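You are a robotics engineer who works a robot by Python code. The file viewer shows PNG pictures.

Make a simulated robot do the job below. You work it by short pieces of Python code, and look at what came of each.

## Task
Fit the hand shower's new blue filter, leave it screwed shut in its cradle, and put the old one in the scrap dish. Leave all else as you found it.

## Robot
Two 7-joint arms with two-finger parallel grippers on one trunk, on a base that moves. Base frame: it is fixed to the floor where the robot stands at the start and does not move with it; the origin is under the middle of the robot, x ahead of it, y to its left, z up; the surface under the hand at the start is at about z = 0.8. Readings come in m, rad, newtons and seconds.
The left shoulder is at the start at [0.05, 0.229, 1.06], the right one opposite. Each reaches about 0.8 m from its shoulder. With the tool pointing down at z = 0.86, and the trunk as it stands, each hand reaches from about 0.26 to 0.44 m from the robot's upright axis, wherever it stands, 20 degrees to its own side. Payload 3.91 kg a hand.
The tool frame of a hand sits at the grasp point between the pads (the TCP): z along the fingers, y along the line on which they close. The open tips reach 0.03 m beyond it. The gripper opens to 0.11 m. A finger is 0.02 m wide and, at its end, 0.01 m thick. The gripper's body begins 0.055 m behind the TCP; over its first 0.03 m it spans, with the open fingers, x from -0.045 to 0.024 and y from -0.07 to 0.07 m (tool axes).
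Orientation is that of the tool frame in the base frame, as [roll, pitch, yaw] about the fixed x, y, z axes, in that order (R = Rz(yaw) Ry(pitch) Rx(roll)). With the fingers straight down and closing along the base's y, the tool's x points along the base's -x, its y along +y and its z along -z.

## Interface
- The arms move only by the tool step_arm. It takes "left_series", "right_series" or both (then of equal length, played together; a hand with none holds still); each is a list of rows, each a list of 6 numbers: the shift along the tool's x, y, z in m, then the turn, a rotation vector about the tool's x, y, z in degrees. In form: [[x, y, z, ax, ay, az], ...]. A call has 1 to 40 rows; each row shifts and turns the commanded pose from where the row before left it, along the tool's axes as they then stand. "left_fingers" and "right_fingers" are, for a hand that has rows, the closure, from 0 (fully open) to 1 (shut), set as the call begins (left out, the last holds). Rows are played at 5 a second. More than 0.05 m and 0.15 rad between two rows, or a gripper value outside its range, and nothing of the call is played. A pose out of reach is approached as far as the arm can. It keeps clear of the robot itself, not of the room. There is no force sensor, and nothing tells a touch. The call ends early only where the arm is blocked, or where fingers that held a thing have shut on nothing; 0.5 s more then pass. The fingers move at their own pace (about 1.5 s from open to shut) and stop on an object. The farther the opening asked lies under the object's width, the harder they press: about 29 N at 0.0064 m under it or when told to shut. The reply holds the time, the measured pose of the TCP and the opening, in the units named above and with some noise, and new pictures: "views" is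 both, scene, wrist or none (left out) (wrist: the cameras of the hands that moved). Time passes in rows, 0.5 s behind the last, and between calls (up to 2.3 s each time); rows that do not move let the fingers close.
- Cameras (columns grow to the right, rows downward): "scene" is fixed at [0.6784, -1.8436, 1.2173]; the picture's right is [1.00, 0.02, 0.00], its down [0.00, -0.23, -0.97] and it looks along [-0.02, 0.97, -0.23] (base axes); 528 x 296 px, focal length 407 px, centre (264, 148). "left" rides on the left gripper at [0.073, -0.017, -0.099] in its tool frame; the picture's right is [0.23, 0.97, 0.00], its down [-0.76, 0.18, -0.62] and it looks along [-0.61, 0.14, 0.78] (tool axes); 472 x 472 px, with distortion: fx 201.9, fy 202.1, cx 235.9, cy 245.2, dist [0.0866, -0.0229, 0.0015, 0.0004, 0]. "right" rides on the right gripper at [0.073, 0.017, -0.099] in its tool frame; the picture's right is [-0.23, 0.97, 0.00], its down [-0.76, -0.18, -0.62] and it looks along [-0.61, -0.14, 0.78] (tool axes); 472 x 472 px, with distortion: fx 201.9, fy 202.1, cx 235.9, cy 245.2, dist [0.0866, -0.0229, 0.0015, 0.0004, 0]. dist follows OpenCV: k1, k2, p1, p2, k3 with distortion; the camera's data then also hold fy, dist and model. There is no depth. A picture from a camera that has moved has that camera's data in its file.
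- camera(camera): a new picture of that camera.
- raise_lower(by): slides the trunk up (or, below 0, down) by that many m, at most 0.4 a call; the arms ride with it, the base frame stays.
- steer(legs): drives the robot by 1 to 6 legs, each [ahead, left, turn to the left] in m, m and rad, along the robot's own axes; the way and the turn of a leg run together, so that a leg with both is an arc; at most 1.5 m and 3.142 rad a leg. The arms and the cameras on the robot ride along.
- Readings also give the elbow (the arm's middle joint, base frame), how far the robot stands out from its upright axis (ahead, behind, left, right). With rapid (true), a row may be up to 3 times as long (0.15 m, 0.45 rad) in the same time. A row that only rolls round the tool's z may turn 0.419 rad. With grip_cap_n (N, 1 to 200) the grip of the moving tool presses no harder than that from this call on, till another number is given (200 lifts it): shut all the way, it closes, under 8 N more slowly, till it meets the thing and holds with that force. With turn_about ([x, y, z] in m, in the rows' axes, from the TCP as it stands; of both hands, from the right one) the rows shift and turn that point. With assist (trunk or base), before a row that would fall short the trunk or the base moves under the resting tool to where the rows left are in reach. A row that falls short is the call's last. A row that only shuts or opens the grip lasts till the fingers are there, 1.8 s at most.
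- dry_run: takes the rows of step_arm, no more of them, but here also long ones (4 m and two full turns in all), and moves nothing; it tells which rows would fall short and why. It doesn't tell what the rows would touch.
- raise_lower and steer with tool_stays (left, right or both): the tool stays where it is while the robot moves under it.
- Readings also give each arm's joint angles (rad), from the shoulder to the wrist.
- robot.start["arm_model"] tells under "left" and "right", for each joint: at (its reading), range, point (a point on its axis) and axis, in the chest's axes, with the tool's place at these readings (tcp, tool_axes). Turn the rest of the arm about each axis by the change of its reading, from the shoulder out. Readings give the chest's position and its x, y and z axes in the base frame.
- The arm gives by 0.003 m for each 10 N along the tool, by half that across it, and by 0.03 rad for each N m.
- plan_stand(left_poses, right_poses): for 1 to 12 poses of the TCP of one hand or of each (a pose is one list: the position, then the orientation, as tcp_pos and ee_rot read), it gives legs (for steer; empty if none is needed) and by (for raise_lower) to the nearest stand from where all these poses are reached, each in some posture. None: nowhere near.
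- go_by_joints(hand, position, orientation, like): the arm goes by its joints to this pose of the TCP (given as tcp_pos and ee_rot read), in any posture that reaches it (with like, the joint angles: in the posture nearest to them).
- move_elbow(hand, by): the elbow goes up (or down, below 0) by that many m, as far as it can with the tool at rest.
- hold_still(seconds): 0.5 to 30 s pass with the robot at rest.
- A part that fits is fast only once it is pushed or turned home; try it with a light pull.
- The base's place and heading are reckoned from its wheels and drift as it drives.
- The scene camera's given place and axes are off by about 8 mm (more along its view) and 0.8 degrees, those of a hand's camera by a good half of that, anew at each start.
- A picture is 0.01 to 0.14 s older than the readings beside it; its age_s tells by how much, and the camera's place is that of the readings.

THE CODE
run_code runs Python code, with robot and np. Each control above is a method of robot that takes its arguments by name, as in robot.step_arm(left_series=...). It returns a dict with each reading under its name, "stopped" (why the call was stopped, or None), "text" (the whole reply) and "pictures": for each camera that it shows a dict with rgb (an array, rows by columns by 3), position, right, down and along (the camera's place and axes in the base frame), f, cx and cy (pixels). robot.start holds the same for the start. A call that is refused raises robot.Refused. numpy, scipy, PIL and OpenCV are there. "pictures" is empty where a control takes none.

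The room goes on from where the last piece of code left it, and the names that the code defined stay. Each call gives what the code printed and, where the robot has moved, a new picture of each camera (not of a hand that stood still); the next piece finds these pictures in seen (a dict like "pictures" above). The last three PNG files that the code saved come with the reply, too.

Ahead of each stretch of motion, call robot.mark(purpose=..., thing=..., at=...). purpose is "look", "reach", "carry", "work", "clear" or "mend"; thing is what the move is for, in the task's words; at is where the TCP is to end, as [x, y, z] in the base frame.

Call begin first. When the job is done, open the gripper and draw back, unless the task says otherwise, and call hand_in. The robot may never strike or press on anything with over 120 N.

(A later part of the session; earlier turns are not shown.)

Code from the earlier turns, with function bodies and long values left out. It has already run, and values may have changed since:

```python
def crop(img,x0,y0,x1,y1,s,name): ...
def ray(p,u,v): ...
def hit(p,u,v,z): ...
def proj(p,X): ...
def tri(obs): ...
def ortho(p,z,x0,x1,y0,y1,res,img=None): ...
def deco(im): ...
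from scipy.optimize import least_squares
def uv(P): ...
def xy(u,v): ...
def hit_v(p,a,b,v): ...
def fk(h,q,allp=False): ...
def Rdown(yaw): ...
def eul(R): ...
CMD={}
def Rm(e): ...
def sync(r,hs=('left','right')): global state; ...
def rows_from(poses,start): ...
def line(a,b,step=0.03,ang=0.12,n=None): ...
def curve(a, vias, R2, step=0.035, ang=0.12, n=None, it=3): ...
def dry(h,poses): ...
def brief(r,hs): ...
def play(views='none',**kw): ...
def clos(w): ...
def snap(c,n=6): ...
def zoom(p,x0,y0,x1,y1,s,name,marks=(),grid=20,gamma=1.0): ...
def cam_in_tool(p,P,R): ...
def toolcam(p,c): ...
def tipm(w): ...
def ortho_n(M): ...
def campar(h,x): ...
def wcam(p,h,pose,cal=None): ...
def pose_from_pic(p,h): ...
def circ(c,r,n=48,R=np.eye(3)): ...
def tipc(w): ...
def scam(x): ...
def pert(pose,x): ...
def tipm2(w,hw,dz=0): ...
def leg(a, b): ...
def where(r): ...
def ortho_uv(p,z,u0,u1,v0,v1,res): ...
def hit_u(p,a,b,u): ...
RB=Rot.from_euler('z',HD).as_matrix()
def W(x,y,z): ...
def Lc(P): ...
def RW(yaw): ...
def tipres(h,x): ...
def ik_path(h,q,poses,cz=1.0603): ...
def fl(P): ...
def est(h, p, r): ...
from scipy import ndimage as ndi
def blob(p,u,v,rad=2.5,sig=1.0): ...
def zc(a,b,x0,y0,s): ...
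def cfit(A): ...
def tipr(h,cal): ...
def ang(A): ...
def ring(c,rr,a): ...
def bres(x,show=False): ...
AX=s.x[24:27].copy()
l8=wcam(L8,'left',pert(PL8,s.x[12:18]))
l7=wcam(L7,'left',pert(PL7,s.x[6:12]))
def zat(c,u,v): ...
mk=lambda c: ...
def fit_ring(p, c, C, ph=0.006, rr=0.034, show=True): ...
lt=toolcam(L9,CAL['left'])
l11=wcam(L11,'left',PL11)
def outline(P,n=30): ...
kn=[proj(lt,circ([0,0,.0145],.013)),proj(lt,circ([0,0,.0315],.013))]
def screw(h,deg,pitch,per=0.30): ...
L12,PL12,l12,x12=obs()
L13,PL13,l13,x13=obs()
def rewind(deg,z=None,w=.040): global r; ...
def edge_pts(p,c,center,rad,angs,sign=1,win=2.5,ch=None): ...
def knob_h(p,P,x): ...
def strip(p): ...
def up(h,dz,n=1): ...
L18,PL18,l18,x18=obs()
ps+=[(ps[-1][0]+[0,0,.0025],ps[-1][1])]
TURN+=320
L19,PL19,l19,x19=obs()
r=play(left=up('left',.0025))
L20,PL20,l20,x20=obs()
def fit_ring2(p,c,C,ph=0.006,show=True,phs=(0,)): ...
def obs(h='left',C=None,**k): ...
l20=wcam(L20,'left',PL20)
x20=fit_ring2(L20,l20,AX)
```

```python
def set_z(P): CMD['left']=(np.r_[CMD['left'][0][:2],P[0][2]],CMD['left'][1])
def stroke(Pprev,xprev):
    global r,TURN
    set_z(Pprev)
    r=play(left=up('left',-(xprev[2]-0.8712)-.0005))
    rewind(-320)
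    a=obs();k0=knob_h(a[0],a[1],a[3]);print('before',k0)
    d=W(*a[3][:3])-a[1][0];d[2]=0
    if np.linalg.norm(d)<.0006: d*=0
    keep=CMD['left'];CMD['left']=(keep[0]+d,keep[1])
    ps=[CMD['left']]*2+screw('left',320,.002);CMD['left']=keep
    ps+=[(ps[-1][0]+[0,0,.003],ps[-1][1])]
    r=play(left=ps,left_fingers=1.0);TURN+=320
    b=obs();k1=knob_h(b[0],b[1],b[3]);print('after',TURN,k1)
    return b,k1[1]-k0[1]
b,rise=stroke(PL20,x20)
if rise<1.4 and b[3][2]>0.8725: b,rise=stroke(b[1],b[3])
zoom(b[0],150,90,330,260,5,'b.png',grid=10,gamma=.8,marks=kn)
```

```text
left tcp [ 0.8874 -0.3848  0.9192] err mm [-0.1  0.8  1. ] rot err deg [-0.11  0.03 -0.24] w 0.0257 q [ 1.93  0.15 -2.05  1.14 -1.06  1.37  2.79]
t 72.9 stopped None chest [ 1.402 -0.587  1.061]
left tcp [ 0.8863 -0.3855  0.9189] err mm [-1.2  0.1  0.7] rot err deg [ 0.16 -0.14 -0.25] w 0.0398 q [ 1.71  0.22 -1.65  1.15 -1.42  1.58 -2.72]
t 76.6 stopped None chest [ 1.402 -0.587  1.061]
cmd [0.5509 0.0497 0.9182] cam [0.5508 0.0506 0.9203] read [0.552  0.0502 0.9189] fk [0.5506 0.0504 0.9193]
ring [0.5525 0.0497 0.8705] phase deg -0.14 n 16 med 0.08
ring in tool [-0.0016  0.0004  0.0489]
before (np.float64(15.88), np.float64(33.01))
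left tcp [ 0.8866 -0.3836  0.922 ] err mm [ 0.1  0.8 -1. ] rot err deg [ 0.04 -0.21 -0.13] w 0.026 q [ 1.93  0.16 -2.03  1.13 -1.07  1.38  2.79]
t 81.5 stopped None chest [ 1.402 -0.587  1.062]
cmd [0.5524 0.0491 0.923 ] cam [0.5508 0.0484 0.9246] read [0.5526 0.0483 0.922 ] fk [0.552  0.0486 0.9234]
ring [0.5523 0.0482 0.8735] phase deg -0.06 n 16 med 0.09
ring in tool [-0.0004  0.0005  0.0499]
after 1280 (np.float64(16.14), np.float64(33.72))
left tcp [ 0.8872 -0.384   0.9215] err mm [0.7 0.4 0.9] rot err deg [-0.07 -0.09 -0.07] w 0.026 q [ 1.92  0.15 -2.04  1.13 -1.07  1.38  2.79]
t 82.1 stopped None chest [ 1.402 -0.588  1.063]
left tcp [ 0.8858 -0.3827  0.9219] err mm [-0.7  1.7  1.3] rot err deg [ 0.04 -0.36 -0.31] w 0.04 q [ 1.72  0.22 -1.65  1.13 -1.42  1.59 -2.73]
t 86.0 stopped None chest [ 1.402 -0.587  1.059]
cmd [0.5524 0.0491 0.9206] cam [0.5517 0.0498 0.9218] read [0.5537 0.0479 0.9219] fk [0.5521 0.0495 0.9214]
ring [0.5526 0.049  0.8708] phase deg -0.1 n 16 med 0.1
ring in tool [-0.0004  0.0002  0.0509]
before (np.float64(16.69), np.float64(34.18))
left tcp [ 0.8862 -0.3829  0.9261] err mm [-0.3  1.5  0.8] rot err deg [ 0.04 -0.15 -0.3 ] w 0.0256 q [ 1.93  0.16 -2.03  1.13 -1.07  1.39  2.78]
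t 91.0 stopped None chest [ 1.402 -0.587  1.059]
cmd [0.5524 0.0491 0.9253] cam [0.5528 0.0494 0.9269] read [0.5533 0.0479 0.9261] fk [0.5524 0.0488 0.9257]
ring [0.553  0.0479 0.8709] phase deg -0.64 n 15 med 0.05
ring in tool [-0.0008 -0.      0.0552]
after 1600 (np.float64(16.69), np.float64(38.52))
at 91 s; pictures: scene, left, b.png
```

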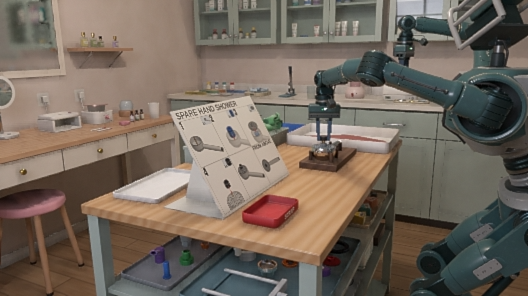

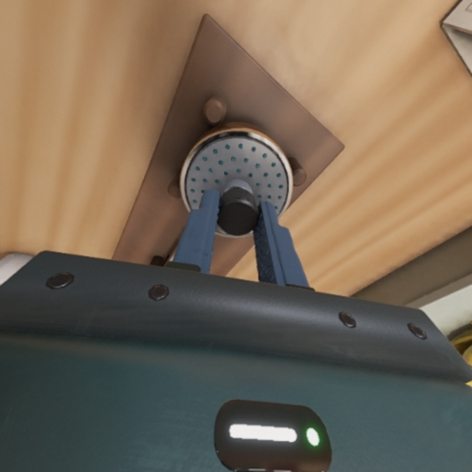

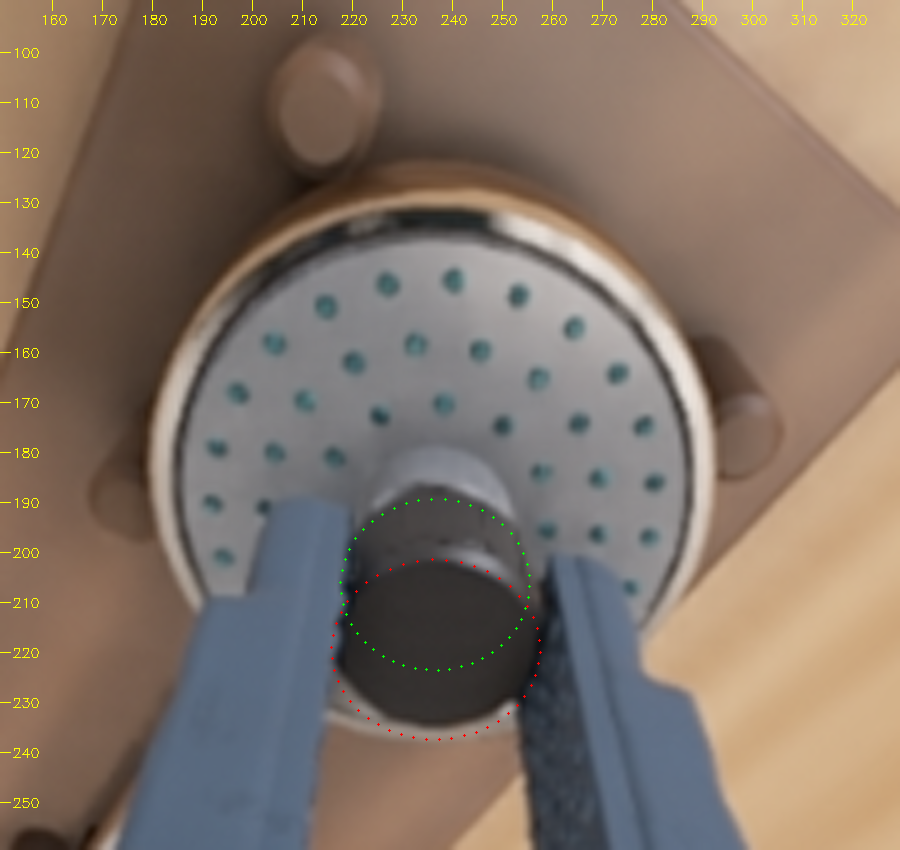

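```python
L21,PL21,l21,x21=b
RL=CMD['left'][1];AX2=x21[:3].copy()
KP=np.array([0.50,0.315])
robot.mark(purpose='carry',thing='screw knob of the hand shower',at=fl(W(*KP,.835)))
r=play(left=up('left',.03,n=3))
L22,PL22,l22,x22=obs(C=AX2);print(knob_h(L22,PL22,x22))
zoom(L22,170,100,310,250,7,'a.png',grid=10,gamma=.8)
S22=snap('scene',8);zoom(S22,305,120,345,160,22,'c.png',grid=2,gamma=.8)
```

```text
left tcp [ 0.8863 -0.3827  0.9573] err mm [-0.2  1.7  2. ] rot err deg [ 0.04 -0.15 -0.3 ] w 0.0256 q [ 1.97  0.15 -2.    1.11 -1.05  1.44  2.77]
t 92.0 stopped None chest [ 1.402 -0.587  1.059]
cmd [0.5524 0.0491 0.9553] cam [0.5517 0.0487 0.9573] read [0.5533 0.0477 0.9573] fk [0.5519 0.0488 0.9568]
ring [0.5532 0.0483 0.8712] phase deg -0.69 n 15 med 0.01
ring in tool [-0.0004  0.001   0.0858]
(np.float64(16.64), np.float64(69.18))
at 92 s; pictures: scene, left, a.png, c.png
```

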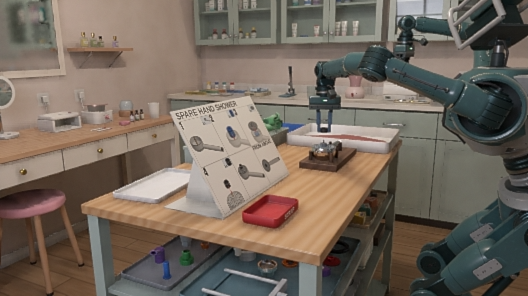

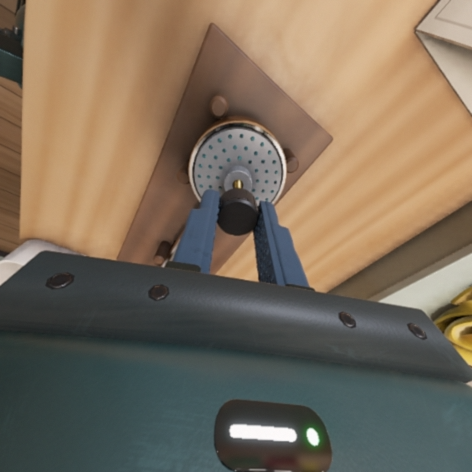

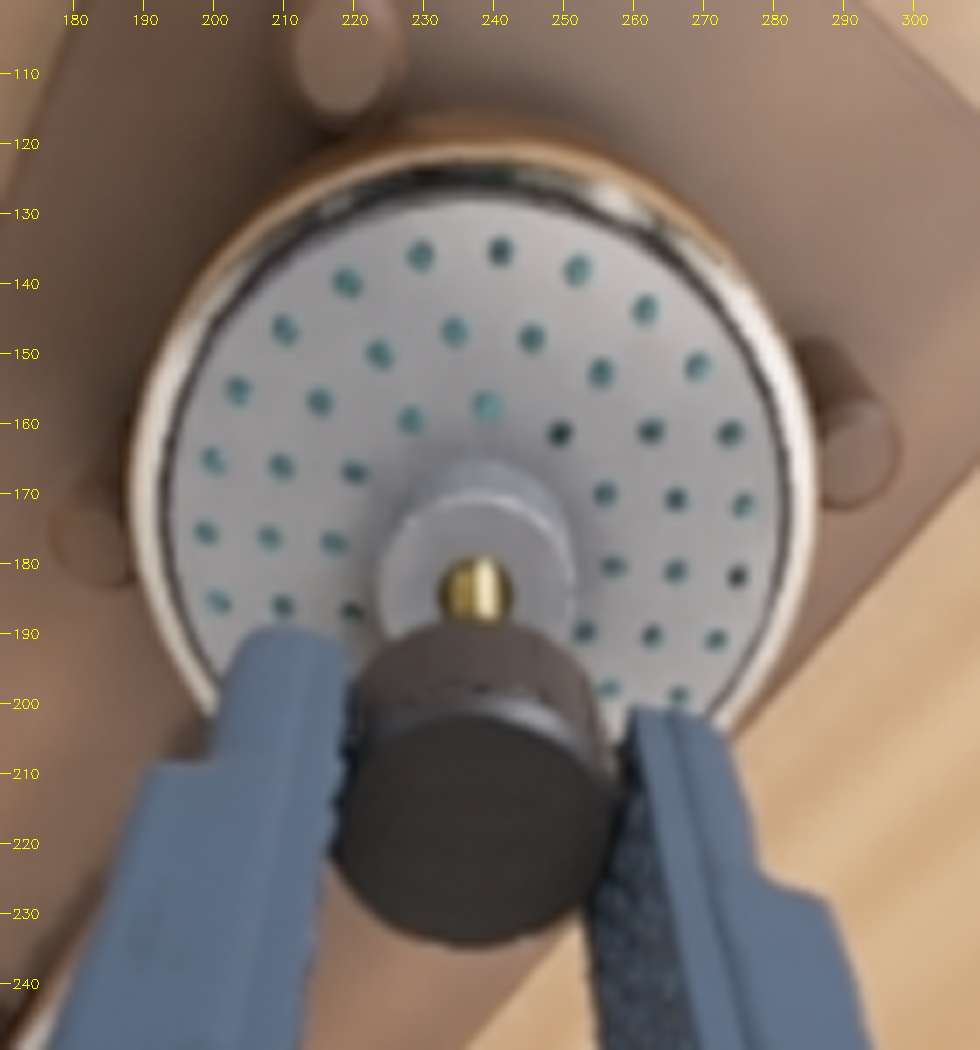

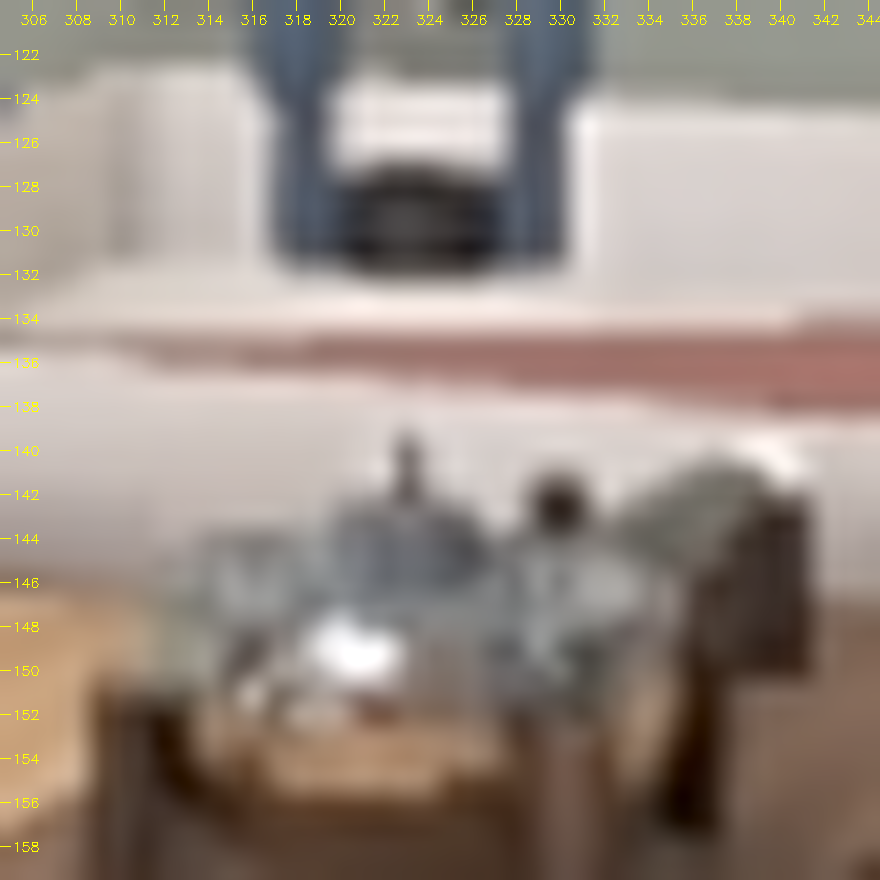

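```python
X,e=tri([(l8,379.5,177),(l11,349.5,241.7),(l12,47.5,137),(l22,414,29.5),(l13,448,28.5)]);print('card corner',Lc(X),e)
X,e=tri([(l8,299.7,52),(l11,346.2,93),(l22,210,23.5),(l13,205.7,15.5),(l7,304.2,185.3)]);print('cradle corner',Lc(X),e)
AXo=AX.copy();AX=x22[:3].copy()
print('boss top',zat(l22,237.5,183.3))
set_z(PL22)
r=play(left=curve(CMD['left'],[W(.52,.2,.96),W(*KP,.93),W(*KP,.842)],RL))
L23=snap('left');PL23=est('left',L23,r)
S23=snap('scene',8);zoom(S23,280,160,340,210,16,'c.png',grid=5,gamma=.8)
```

```text
card corner [0.6183 0.2054 0.8039] [array([-0.3,  0.7]), array([ 0.2, -0.1]), array([-0.9, -0.4]), array([-1.3,  0. ]), array([ 0.3, -0.8])]
cradle corner [0.4821 0.118  0.8224] [array([-1.6, -0.4]), array([-1.1,  0.3]), array([ 0.7, -1.9]), array([-0.4, -1.7]), array([-0.1,  0.5])]
boss top [0.5533 0.0483 0.8812]
left tcp [ 0.8118 -0.6454  0.8421] err mm [-2.4  0.2  0.1] rot err deg [ 0.05 -0.04 -0.3 ] w 0.0256 q [ 1.92  0.88 -2.16  1.57 -1.34  1.25  2.52]
t 95.1 stopped None chest [ 1.402 -0.587  1.06 ]
cmd [0.5   0.315 0.842] cam [0.5016 0.3165 0.8426] read [0.5022 0.3159 0.8421] fk [0.5016 0.3162 0.8425]
at 95 s; pictures: scene, left, c.png
```

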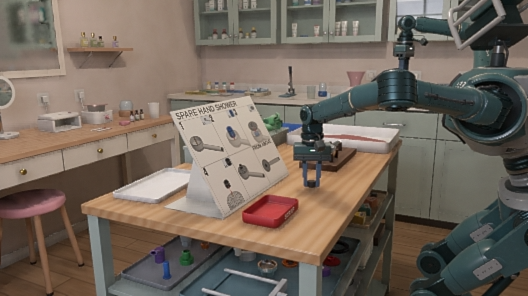

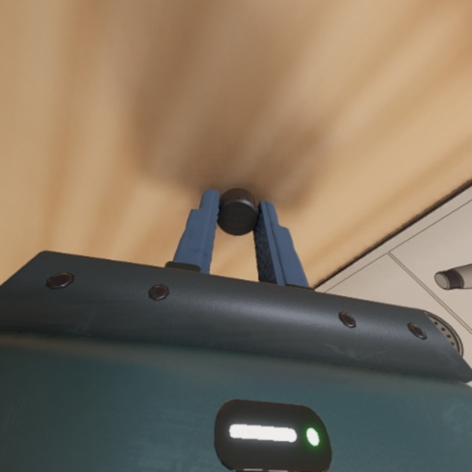

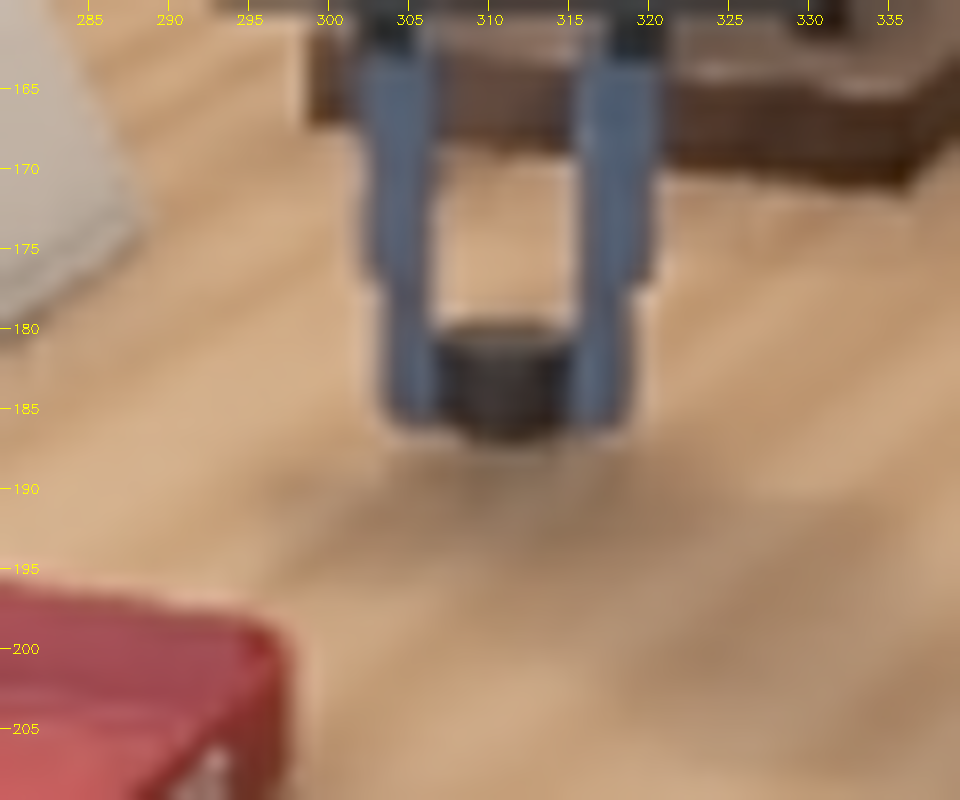

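```python
def set_p(h,P): CMD[h]=(P[0].copy(),CMD[h][1])
set_p('left',PL23)
r=play(left=up('left',-.0105,n=2))
L24=snap('left');PL24=est('left',L24,r)
S24=snap('scene',8);zoom(S24,280,160,340,210,16,'c.png',grid=5,gamma=.8)
zoom(L24,190,160,290,250,9,'b.png',grid=10,gamma=.6,marks=kn)
```

```text
left tcp [ 0.8126 -0.6459  0.8316] err mm [ 0.5 -0.  -0.3] rot err deg [ 0.05 -0.04 -0.3 ] w 0.0256 q [ 1.9   0.88 -2.17  1.57 -1.35  1.24  2.52]
t 95.9 stopped None chest [ 1.402 -0.587  1.06 ]
cmd [0.5017 0.3162 0.8319] cam [0.5016 0.3165 0.8317] read [0.5013 0.316  0.8316] fk [0.5005 0.3157 0.8319]
at 96 s; pictures: scene, left, c.png, b.png
```

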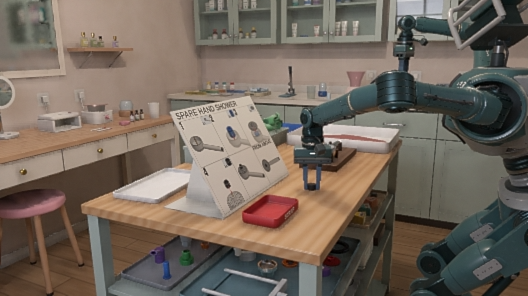

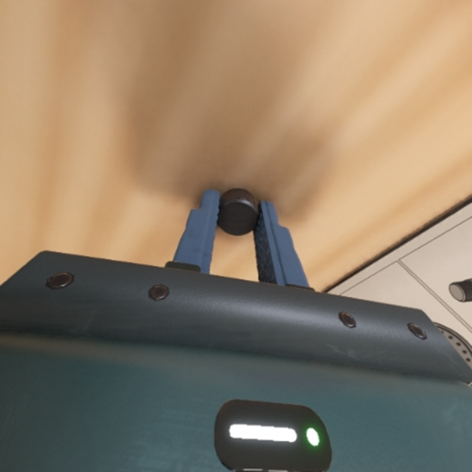

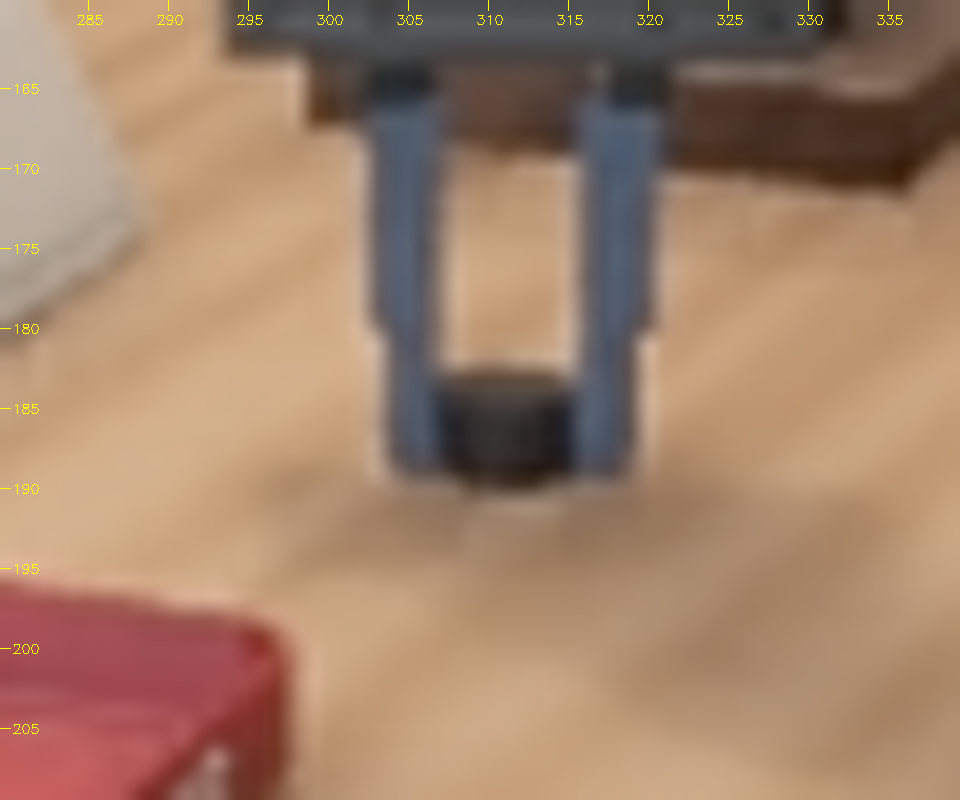

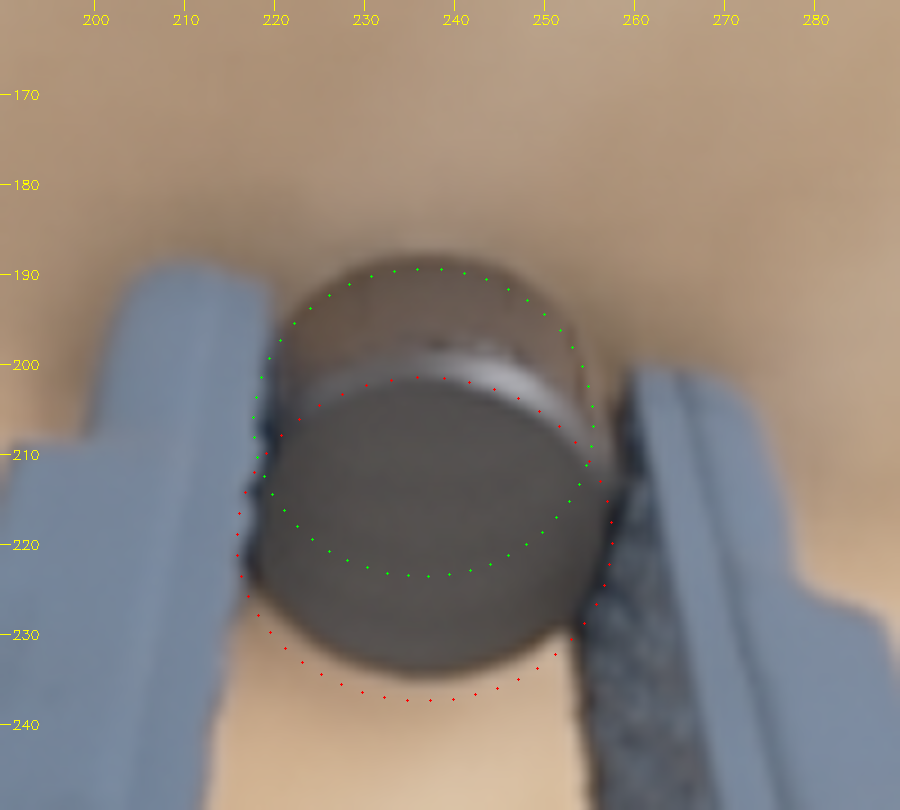

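```python
robot.mark(purpose='clear',thing='screw knob of the hand shower',at=fl(CMD['left'][0]))
r=play(left=[CMD['left']],left_fingers=clos(.046))
L25=snap('left');PL25=est('left',L25,r);KPOSE=(PL24[0]+PL25[0])/2
def ktop(p,cx=-.0005,cy=.0003,z0=.0165):
    q,st=edge_pts(p,lt,np.array([cx,cy,z0]),.013,np.radians(np.arange(135,226,5)))
    return least_squares(lambda z:[np.linalg.norm(hit(lt,*k,z[0])[:2]-[cx,cy])*1e3-12.5 for k in q],[z0],loss='cauchy',f_scale=.1,x_scale=.001).x[0]
print('knob top in tool',ktop(L23),ktop(L24),ktop(L25))
zoom(L25,190,160,290,250,9,'b.png',grid=10,gamma=.6,marks=kn)
robot.mark(purpose='reach',thing='face plate of the hand shower',at=fl(W(*AX[:2],.9035)))
Pn=Lc(CMD['left'][0])
r=play(left=curve(CMD['left'],[W(*Pn[:2],.93),W(.53,.16,.965),W(*AX[:2],.955),W(*AX[:2],.925)],RL))
L26,PL26,l26,x26=obs()
zoom(L26,170,120,310,260,7,'a.png',grid=10,gamma=.8)
S26=snap('scene',8);zoom(S26,305,120,345,160,22,'c.png',grid=2,gamma=.8)
```

```text
left tcp [ 0.8126 -0.6456  0.8317] err mm [ 0.5  0.3 -0.2] rot err deg [ 0.05 -0.04 -0.3 ] w 0.0457 q [ 1.9   0.88 -2.17  1.57 -1.35  1.24  2.52]
t 96.7 stopped None chest [ 1.402 -0.587  1.06 ]
cmd [0.5017 0.3162 0.8319] cam [0.5017 0.3163 0.8318] read [0.5014 0.3157 0.8317] fk [0.5003 0.3154 0.8319]
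knob top in tool 0.0169025492732017 0.016915456901363618 0.017445970110374232
left tcp [ 0.8882 -0.3793  0.9214] err mm [ 2.1  4.  -3.6] rot err deg [ 0.04 -0.15 -0.19] w 0.0457 q [ 1.89  0.16 -1.96  1.13 -1.13  1.42  2.81]
t 99.9 stopped None chest [ 1.402 -0.588  1.062]
cmd [0.5532 0.0483 0.925 ] cam [0.5536 0.0466 0.9233] read [0.5531 0.0438 0.9214] fk [0.5519 0.0441 0.9225]
ring [0.5533 0.0476 0.8708] phase deg -0.64 n 20 med 0.09
ring in tool [0.0026 0.0017 0.0516]
at 100 s; pictures: scene, left, b.png, a.png, c.png
```

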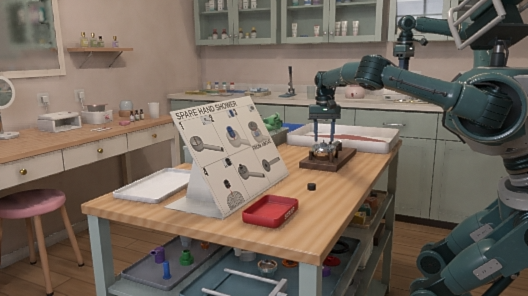

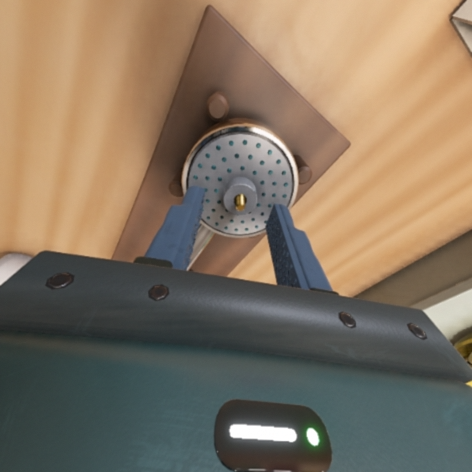

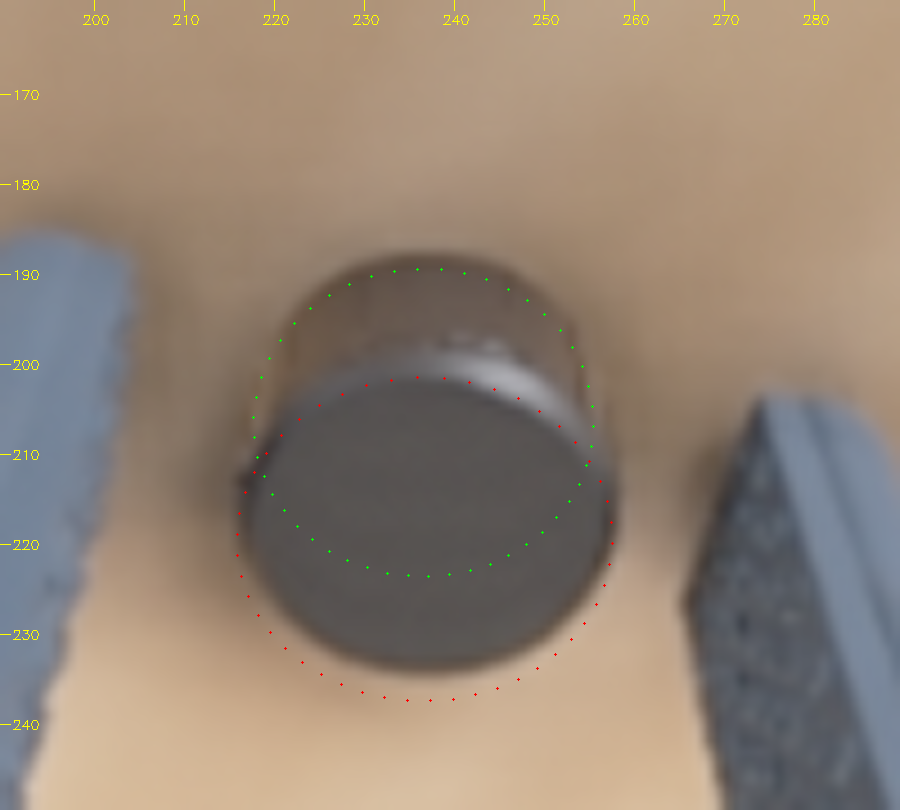

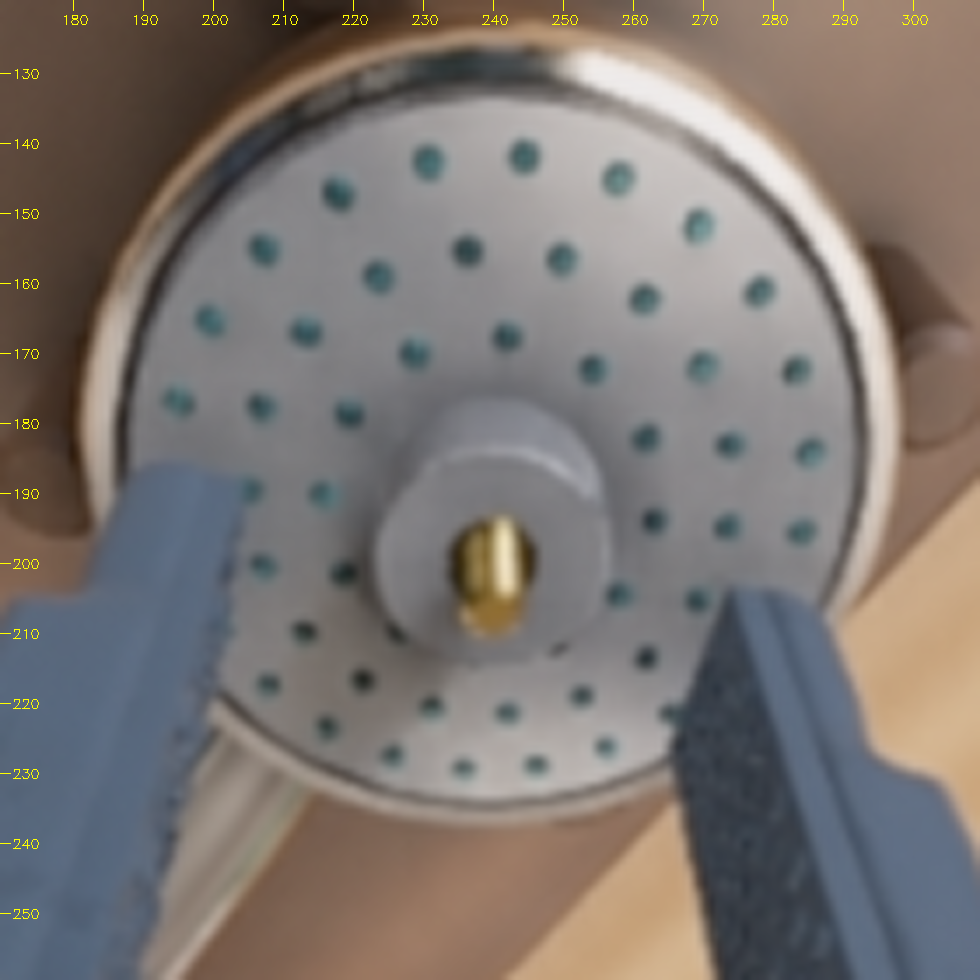

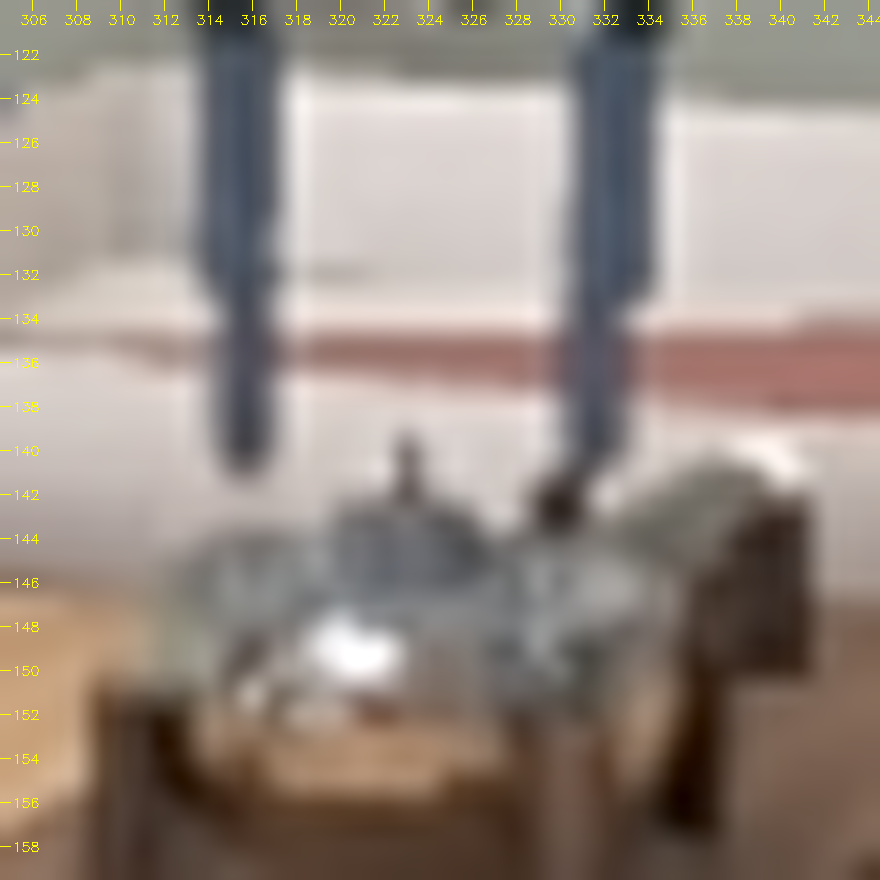

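```python
AX=x26[:3].copy()
print('stud top',zat(l26,239.7,206.7),'boss top',zat(l26,240,199.7))
def rel(h,d,n=2,lead=True):
    # shift by d (tool axes); the sideways part comes first
    P,R=CMD[h];d=np.array(d,float);out=[]
    for i in range(1,n+1):
        f=min(1,2*i/n) if lead else i/n
        out.append((P+R@(d*[f,f,i/n]),R))
    return out
set_p('left',PL26)
r=play(left=rel('left',[.0029,.0014,.0186],n=3))
L27,PL27,l27,x27=obs()
zoom(L27,160,130,320,270,7,'a.png',grid=10,gamma=.8)
S27=snap('scene',8);zoom(S27,305,120,345,160,22,'c.png',grid=2,gamma=.8)
```

```text
stud top [0.5531 0.0475 0.8938] boss top [0.5534 0.0477 0.8834]
left tcp [ 0.8858 -0.3844  0.9053] err mm [-0.8 -1.3  1.5] rot err deg [ 0.05 -0.04 -0.3 ] w 0.0457 q [ 1.87  0.18 -1.98  1.15 -1.15  1.38  2.81]
t 100.8 stopped None chest [ 1.402 -0.588  1.062]
cmd [0.5529 0.0479 0.9038] cam [0.5525 0.0508 0.9059] read [0.553  0.0494 0.9053] fk [0.5513 0.0502 0.9041]
ring [0.5531 0.0477 0.8707] phase deg -0.63 n 17 med 0.09
ring in tool [-0.0026  0.0002  0.0342]
at 101 s; pictures: scene, left, a.png, c.png
```

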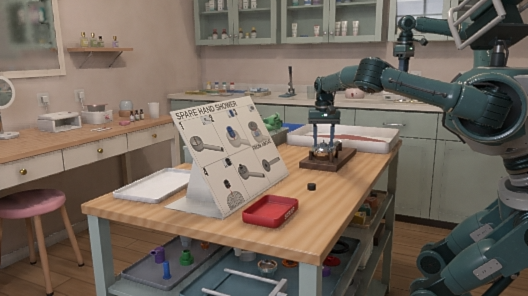

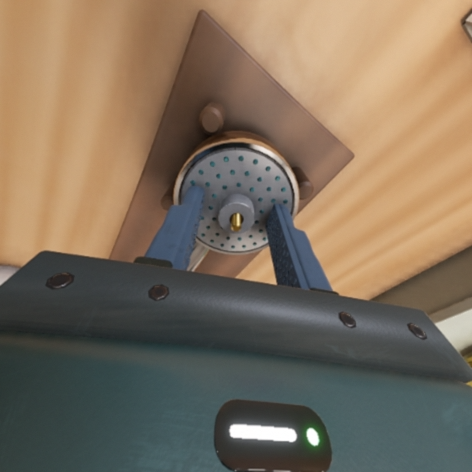

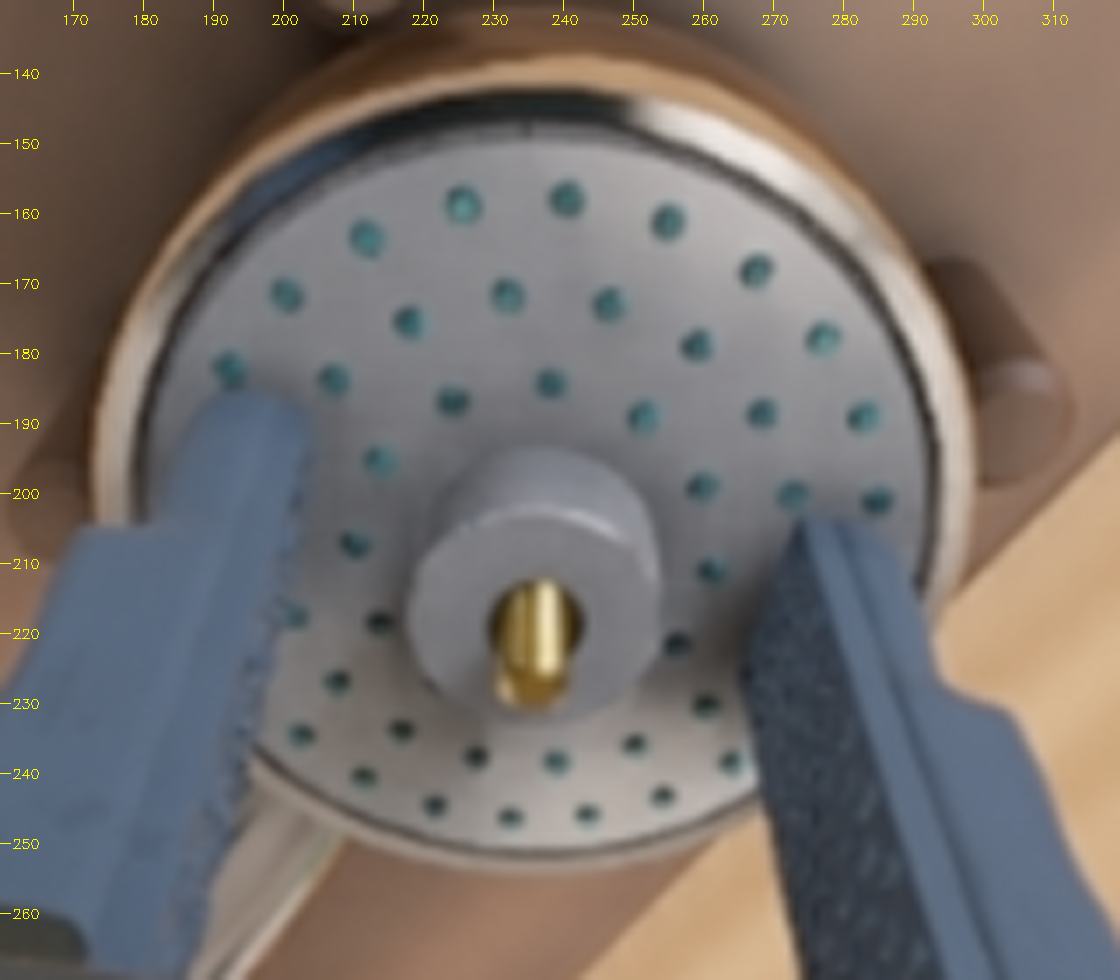

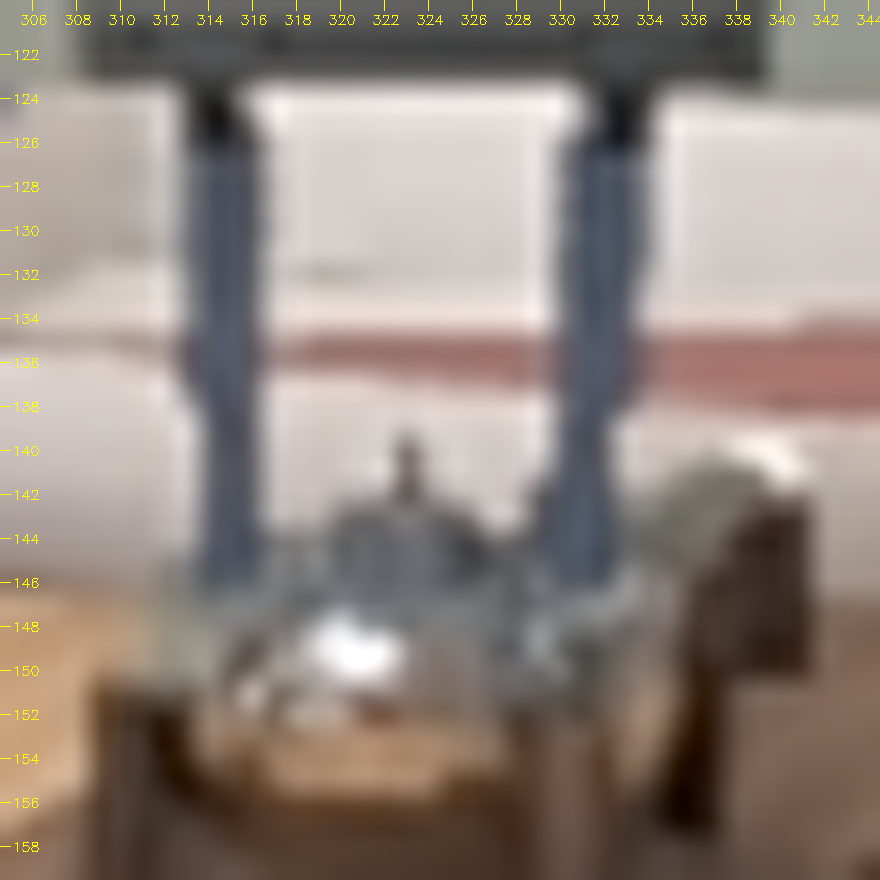

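```python
def obs_t(h='left',C=None,**k):
    # settled picture; pose only from the picture's own data
    p=snap(h);P=pose_from_pic(p,h);c=wcam(p,h,P)
    x=fit_ring2(p,c,AX if C is None else C,**k);d=P[1].T@(W(*x[:3])-P[0]);print('pose',Lc(P[0]),'ring in tool',d)
    return p,P,c,x,d
L28,PL28,l28,x28,d28=obs_t()
```

```text
ring [0.5535 0.0483 0.8718] phase deg -0.61 n 17 med 0.08
pose [0.5525 0.0508 0.9059] ring in tool [-0.0026  0.0002  0.0341]
at 101 s; pictures: none, as the robot has not moved
```

```python
CMD['left']=(W(.5522,.0501,.9049),RL)
r=play(left=[CMD['left']],left_fingers=1.0)
L29,PL29,l29,x29,d29=obs_t();PLATE_POSE=CMD['left']
robot.mark(purpose='carry',thing='face plate of the hand shower',at=fl(W(.50,.21,.84)))
r=play(left=up('left',.007,n=2))
L30,PL30,l30,x30,d30=obs_t(C=AX+[0,0,.006])
zoom(L30,160,110,320,270,6,'a.png',grid=10,gamma=.8)
S30=snap('scene',8);zoom(S30,305,120,345,165,22,'c.png',grid=2,gamma=.8)
```

```text
left tcp [ 0.8859 -0.3845  0.9054] err mm [-0.3  0.9  0.5] rot err deg [ 0.05 -0.04 -0.3 ] w 0.0225 q [ 1.87  0.18 -1.98  1.15 -1.15  1.38  2.81]
t 101.6 stopped None chest [ 1.402 -0.588  1.062]
ring [0.5535 0.0484 0.872 ] phase deg -0.61 n 18 med 0.09
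pose [0.5524 0.0508 0.906 ] ring in tool [-0.0026  0.0002  0.034 ]
left tcp [ 0.8855 -0.3856  0.9128] err mm [-0.7 -0.2  0.9] rot err deg [ 0.05 -0.04 -0.3 ] w 0.0225 q [ 1.88  0.18 -1.97  1.15 -1.15  1.4   2.81]
t 102.4 stopped None chest [ 1.402 -0.588  1.062]
ring [0.5535 0.0481 0.8799] phase deg -0.68 n 18 med 0.1
pose [0.5523 0.0505 0.9138] ring in tool [-0.0026  0.0002  0.0339]
at 102 s; pictures: scene, left, a.png, c.png
```

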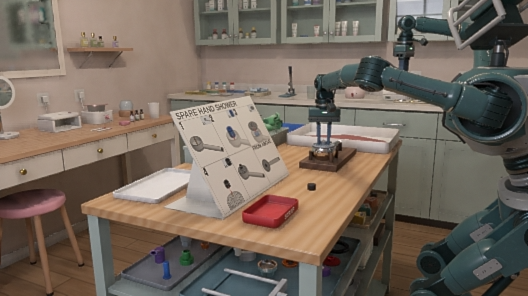

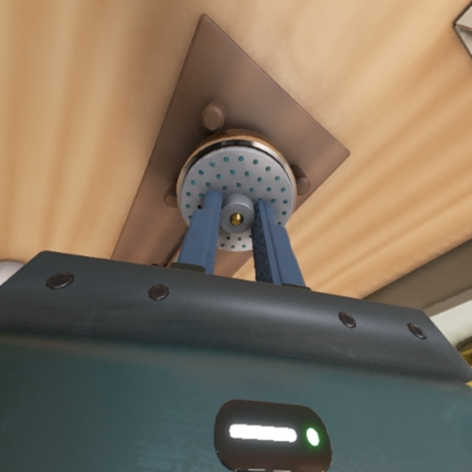

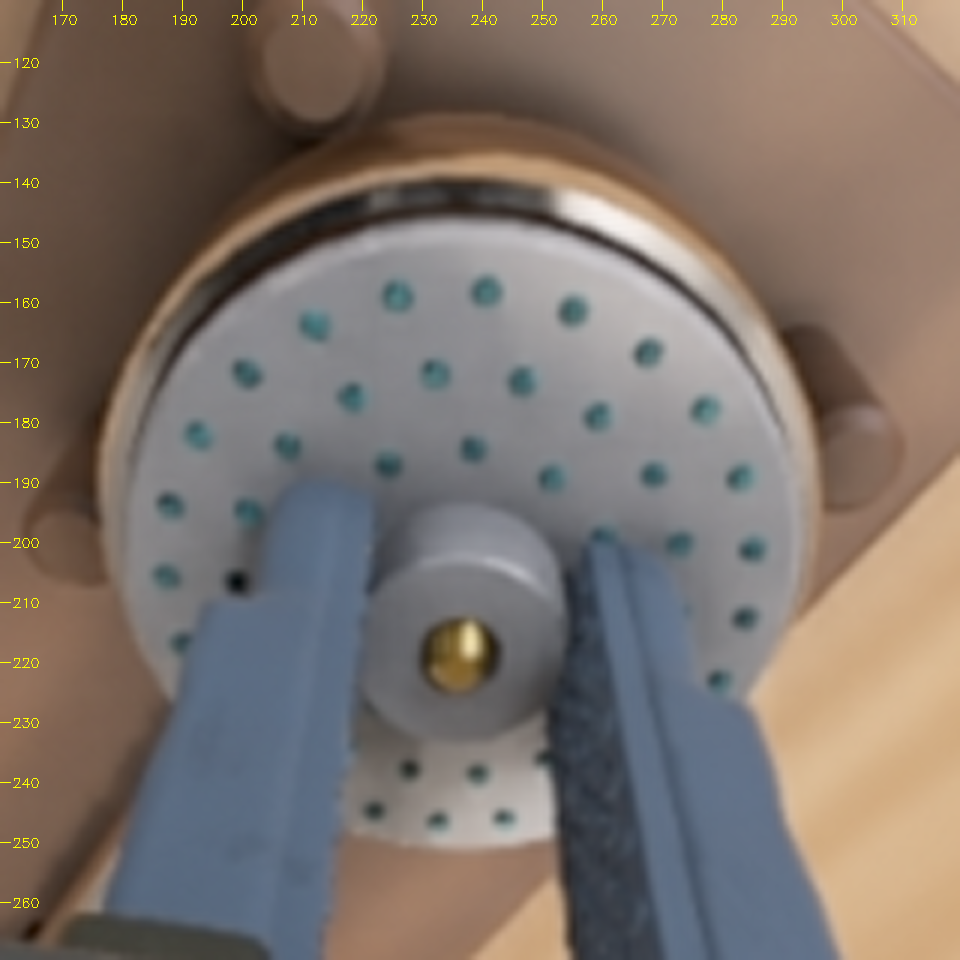

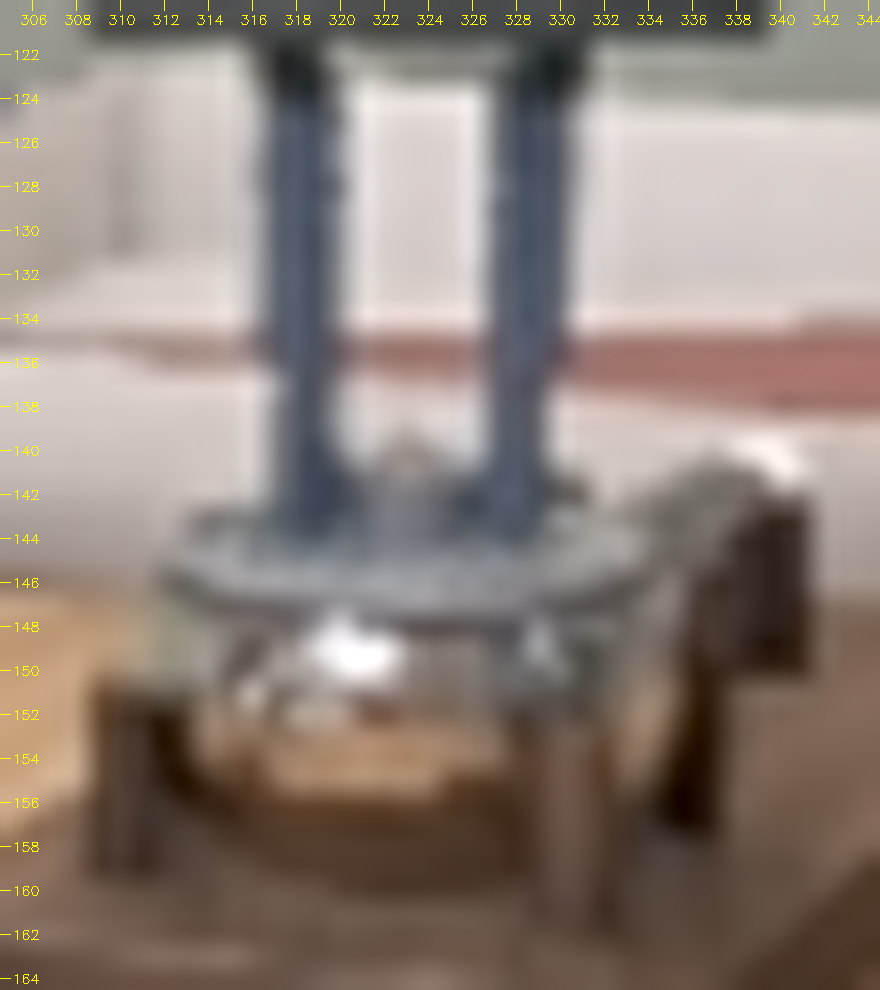

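```python
r=play(left=up('left',.030,n=3))
L31,PL31,l31,x31,d31=obs_t(C=AX+[0,0,.036]);PL31e=est('left',L31,r)
S31=snap('scene',8);zoom(S31,305,120,345,165,22,'a.png',grid=2,gamma=.8)
zoom(L31,160,100,320,260,6,'b.png',grid=10,gamma=.8)
```

```text
left tcp [ 0.8863 -0.3844  0.9426] err mm [0.1 1.  0.7] rot err deg [ 0.05 -0.04 -0.3 ] w 0.0225 q [ 1.92  0.18 -1.95  1.13 -1.12  1.45  2.8 ]
t 103.4 stopped None chest [ 1.402 -0.588  1.062]
ring [0.553  0.0495 0.9096] phase deg -0.62 n 18 med 0.09
pose [0.5518 0.0519 0.9435] ring in tool [-0.0026  0.0002  0.0339]
cmd [0.5522 0.0501 0.9419] cam [0.5518 0.0519 0.9435] read [0.5525 0.0492 0.9426] fk [0.5517 0.0498 0.9432]
at 103 s; pictures: scene, left, a.png, b.png
```

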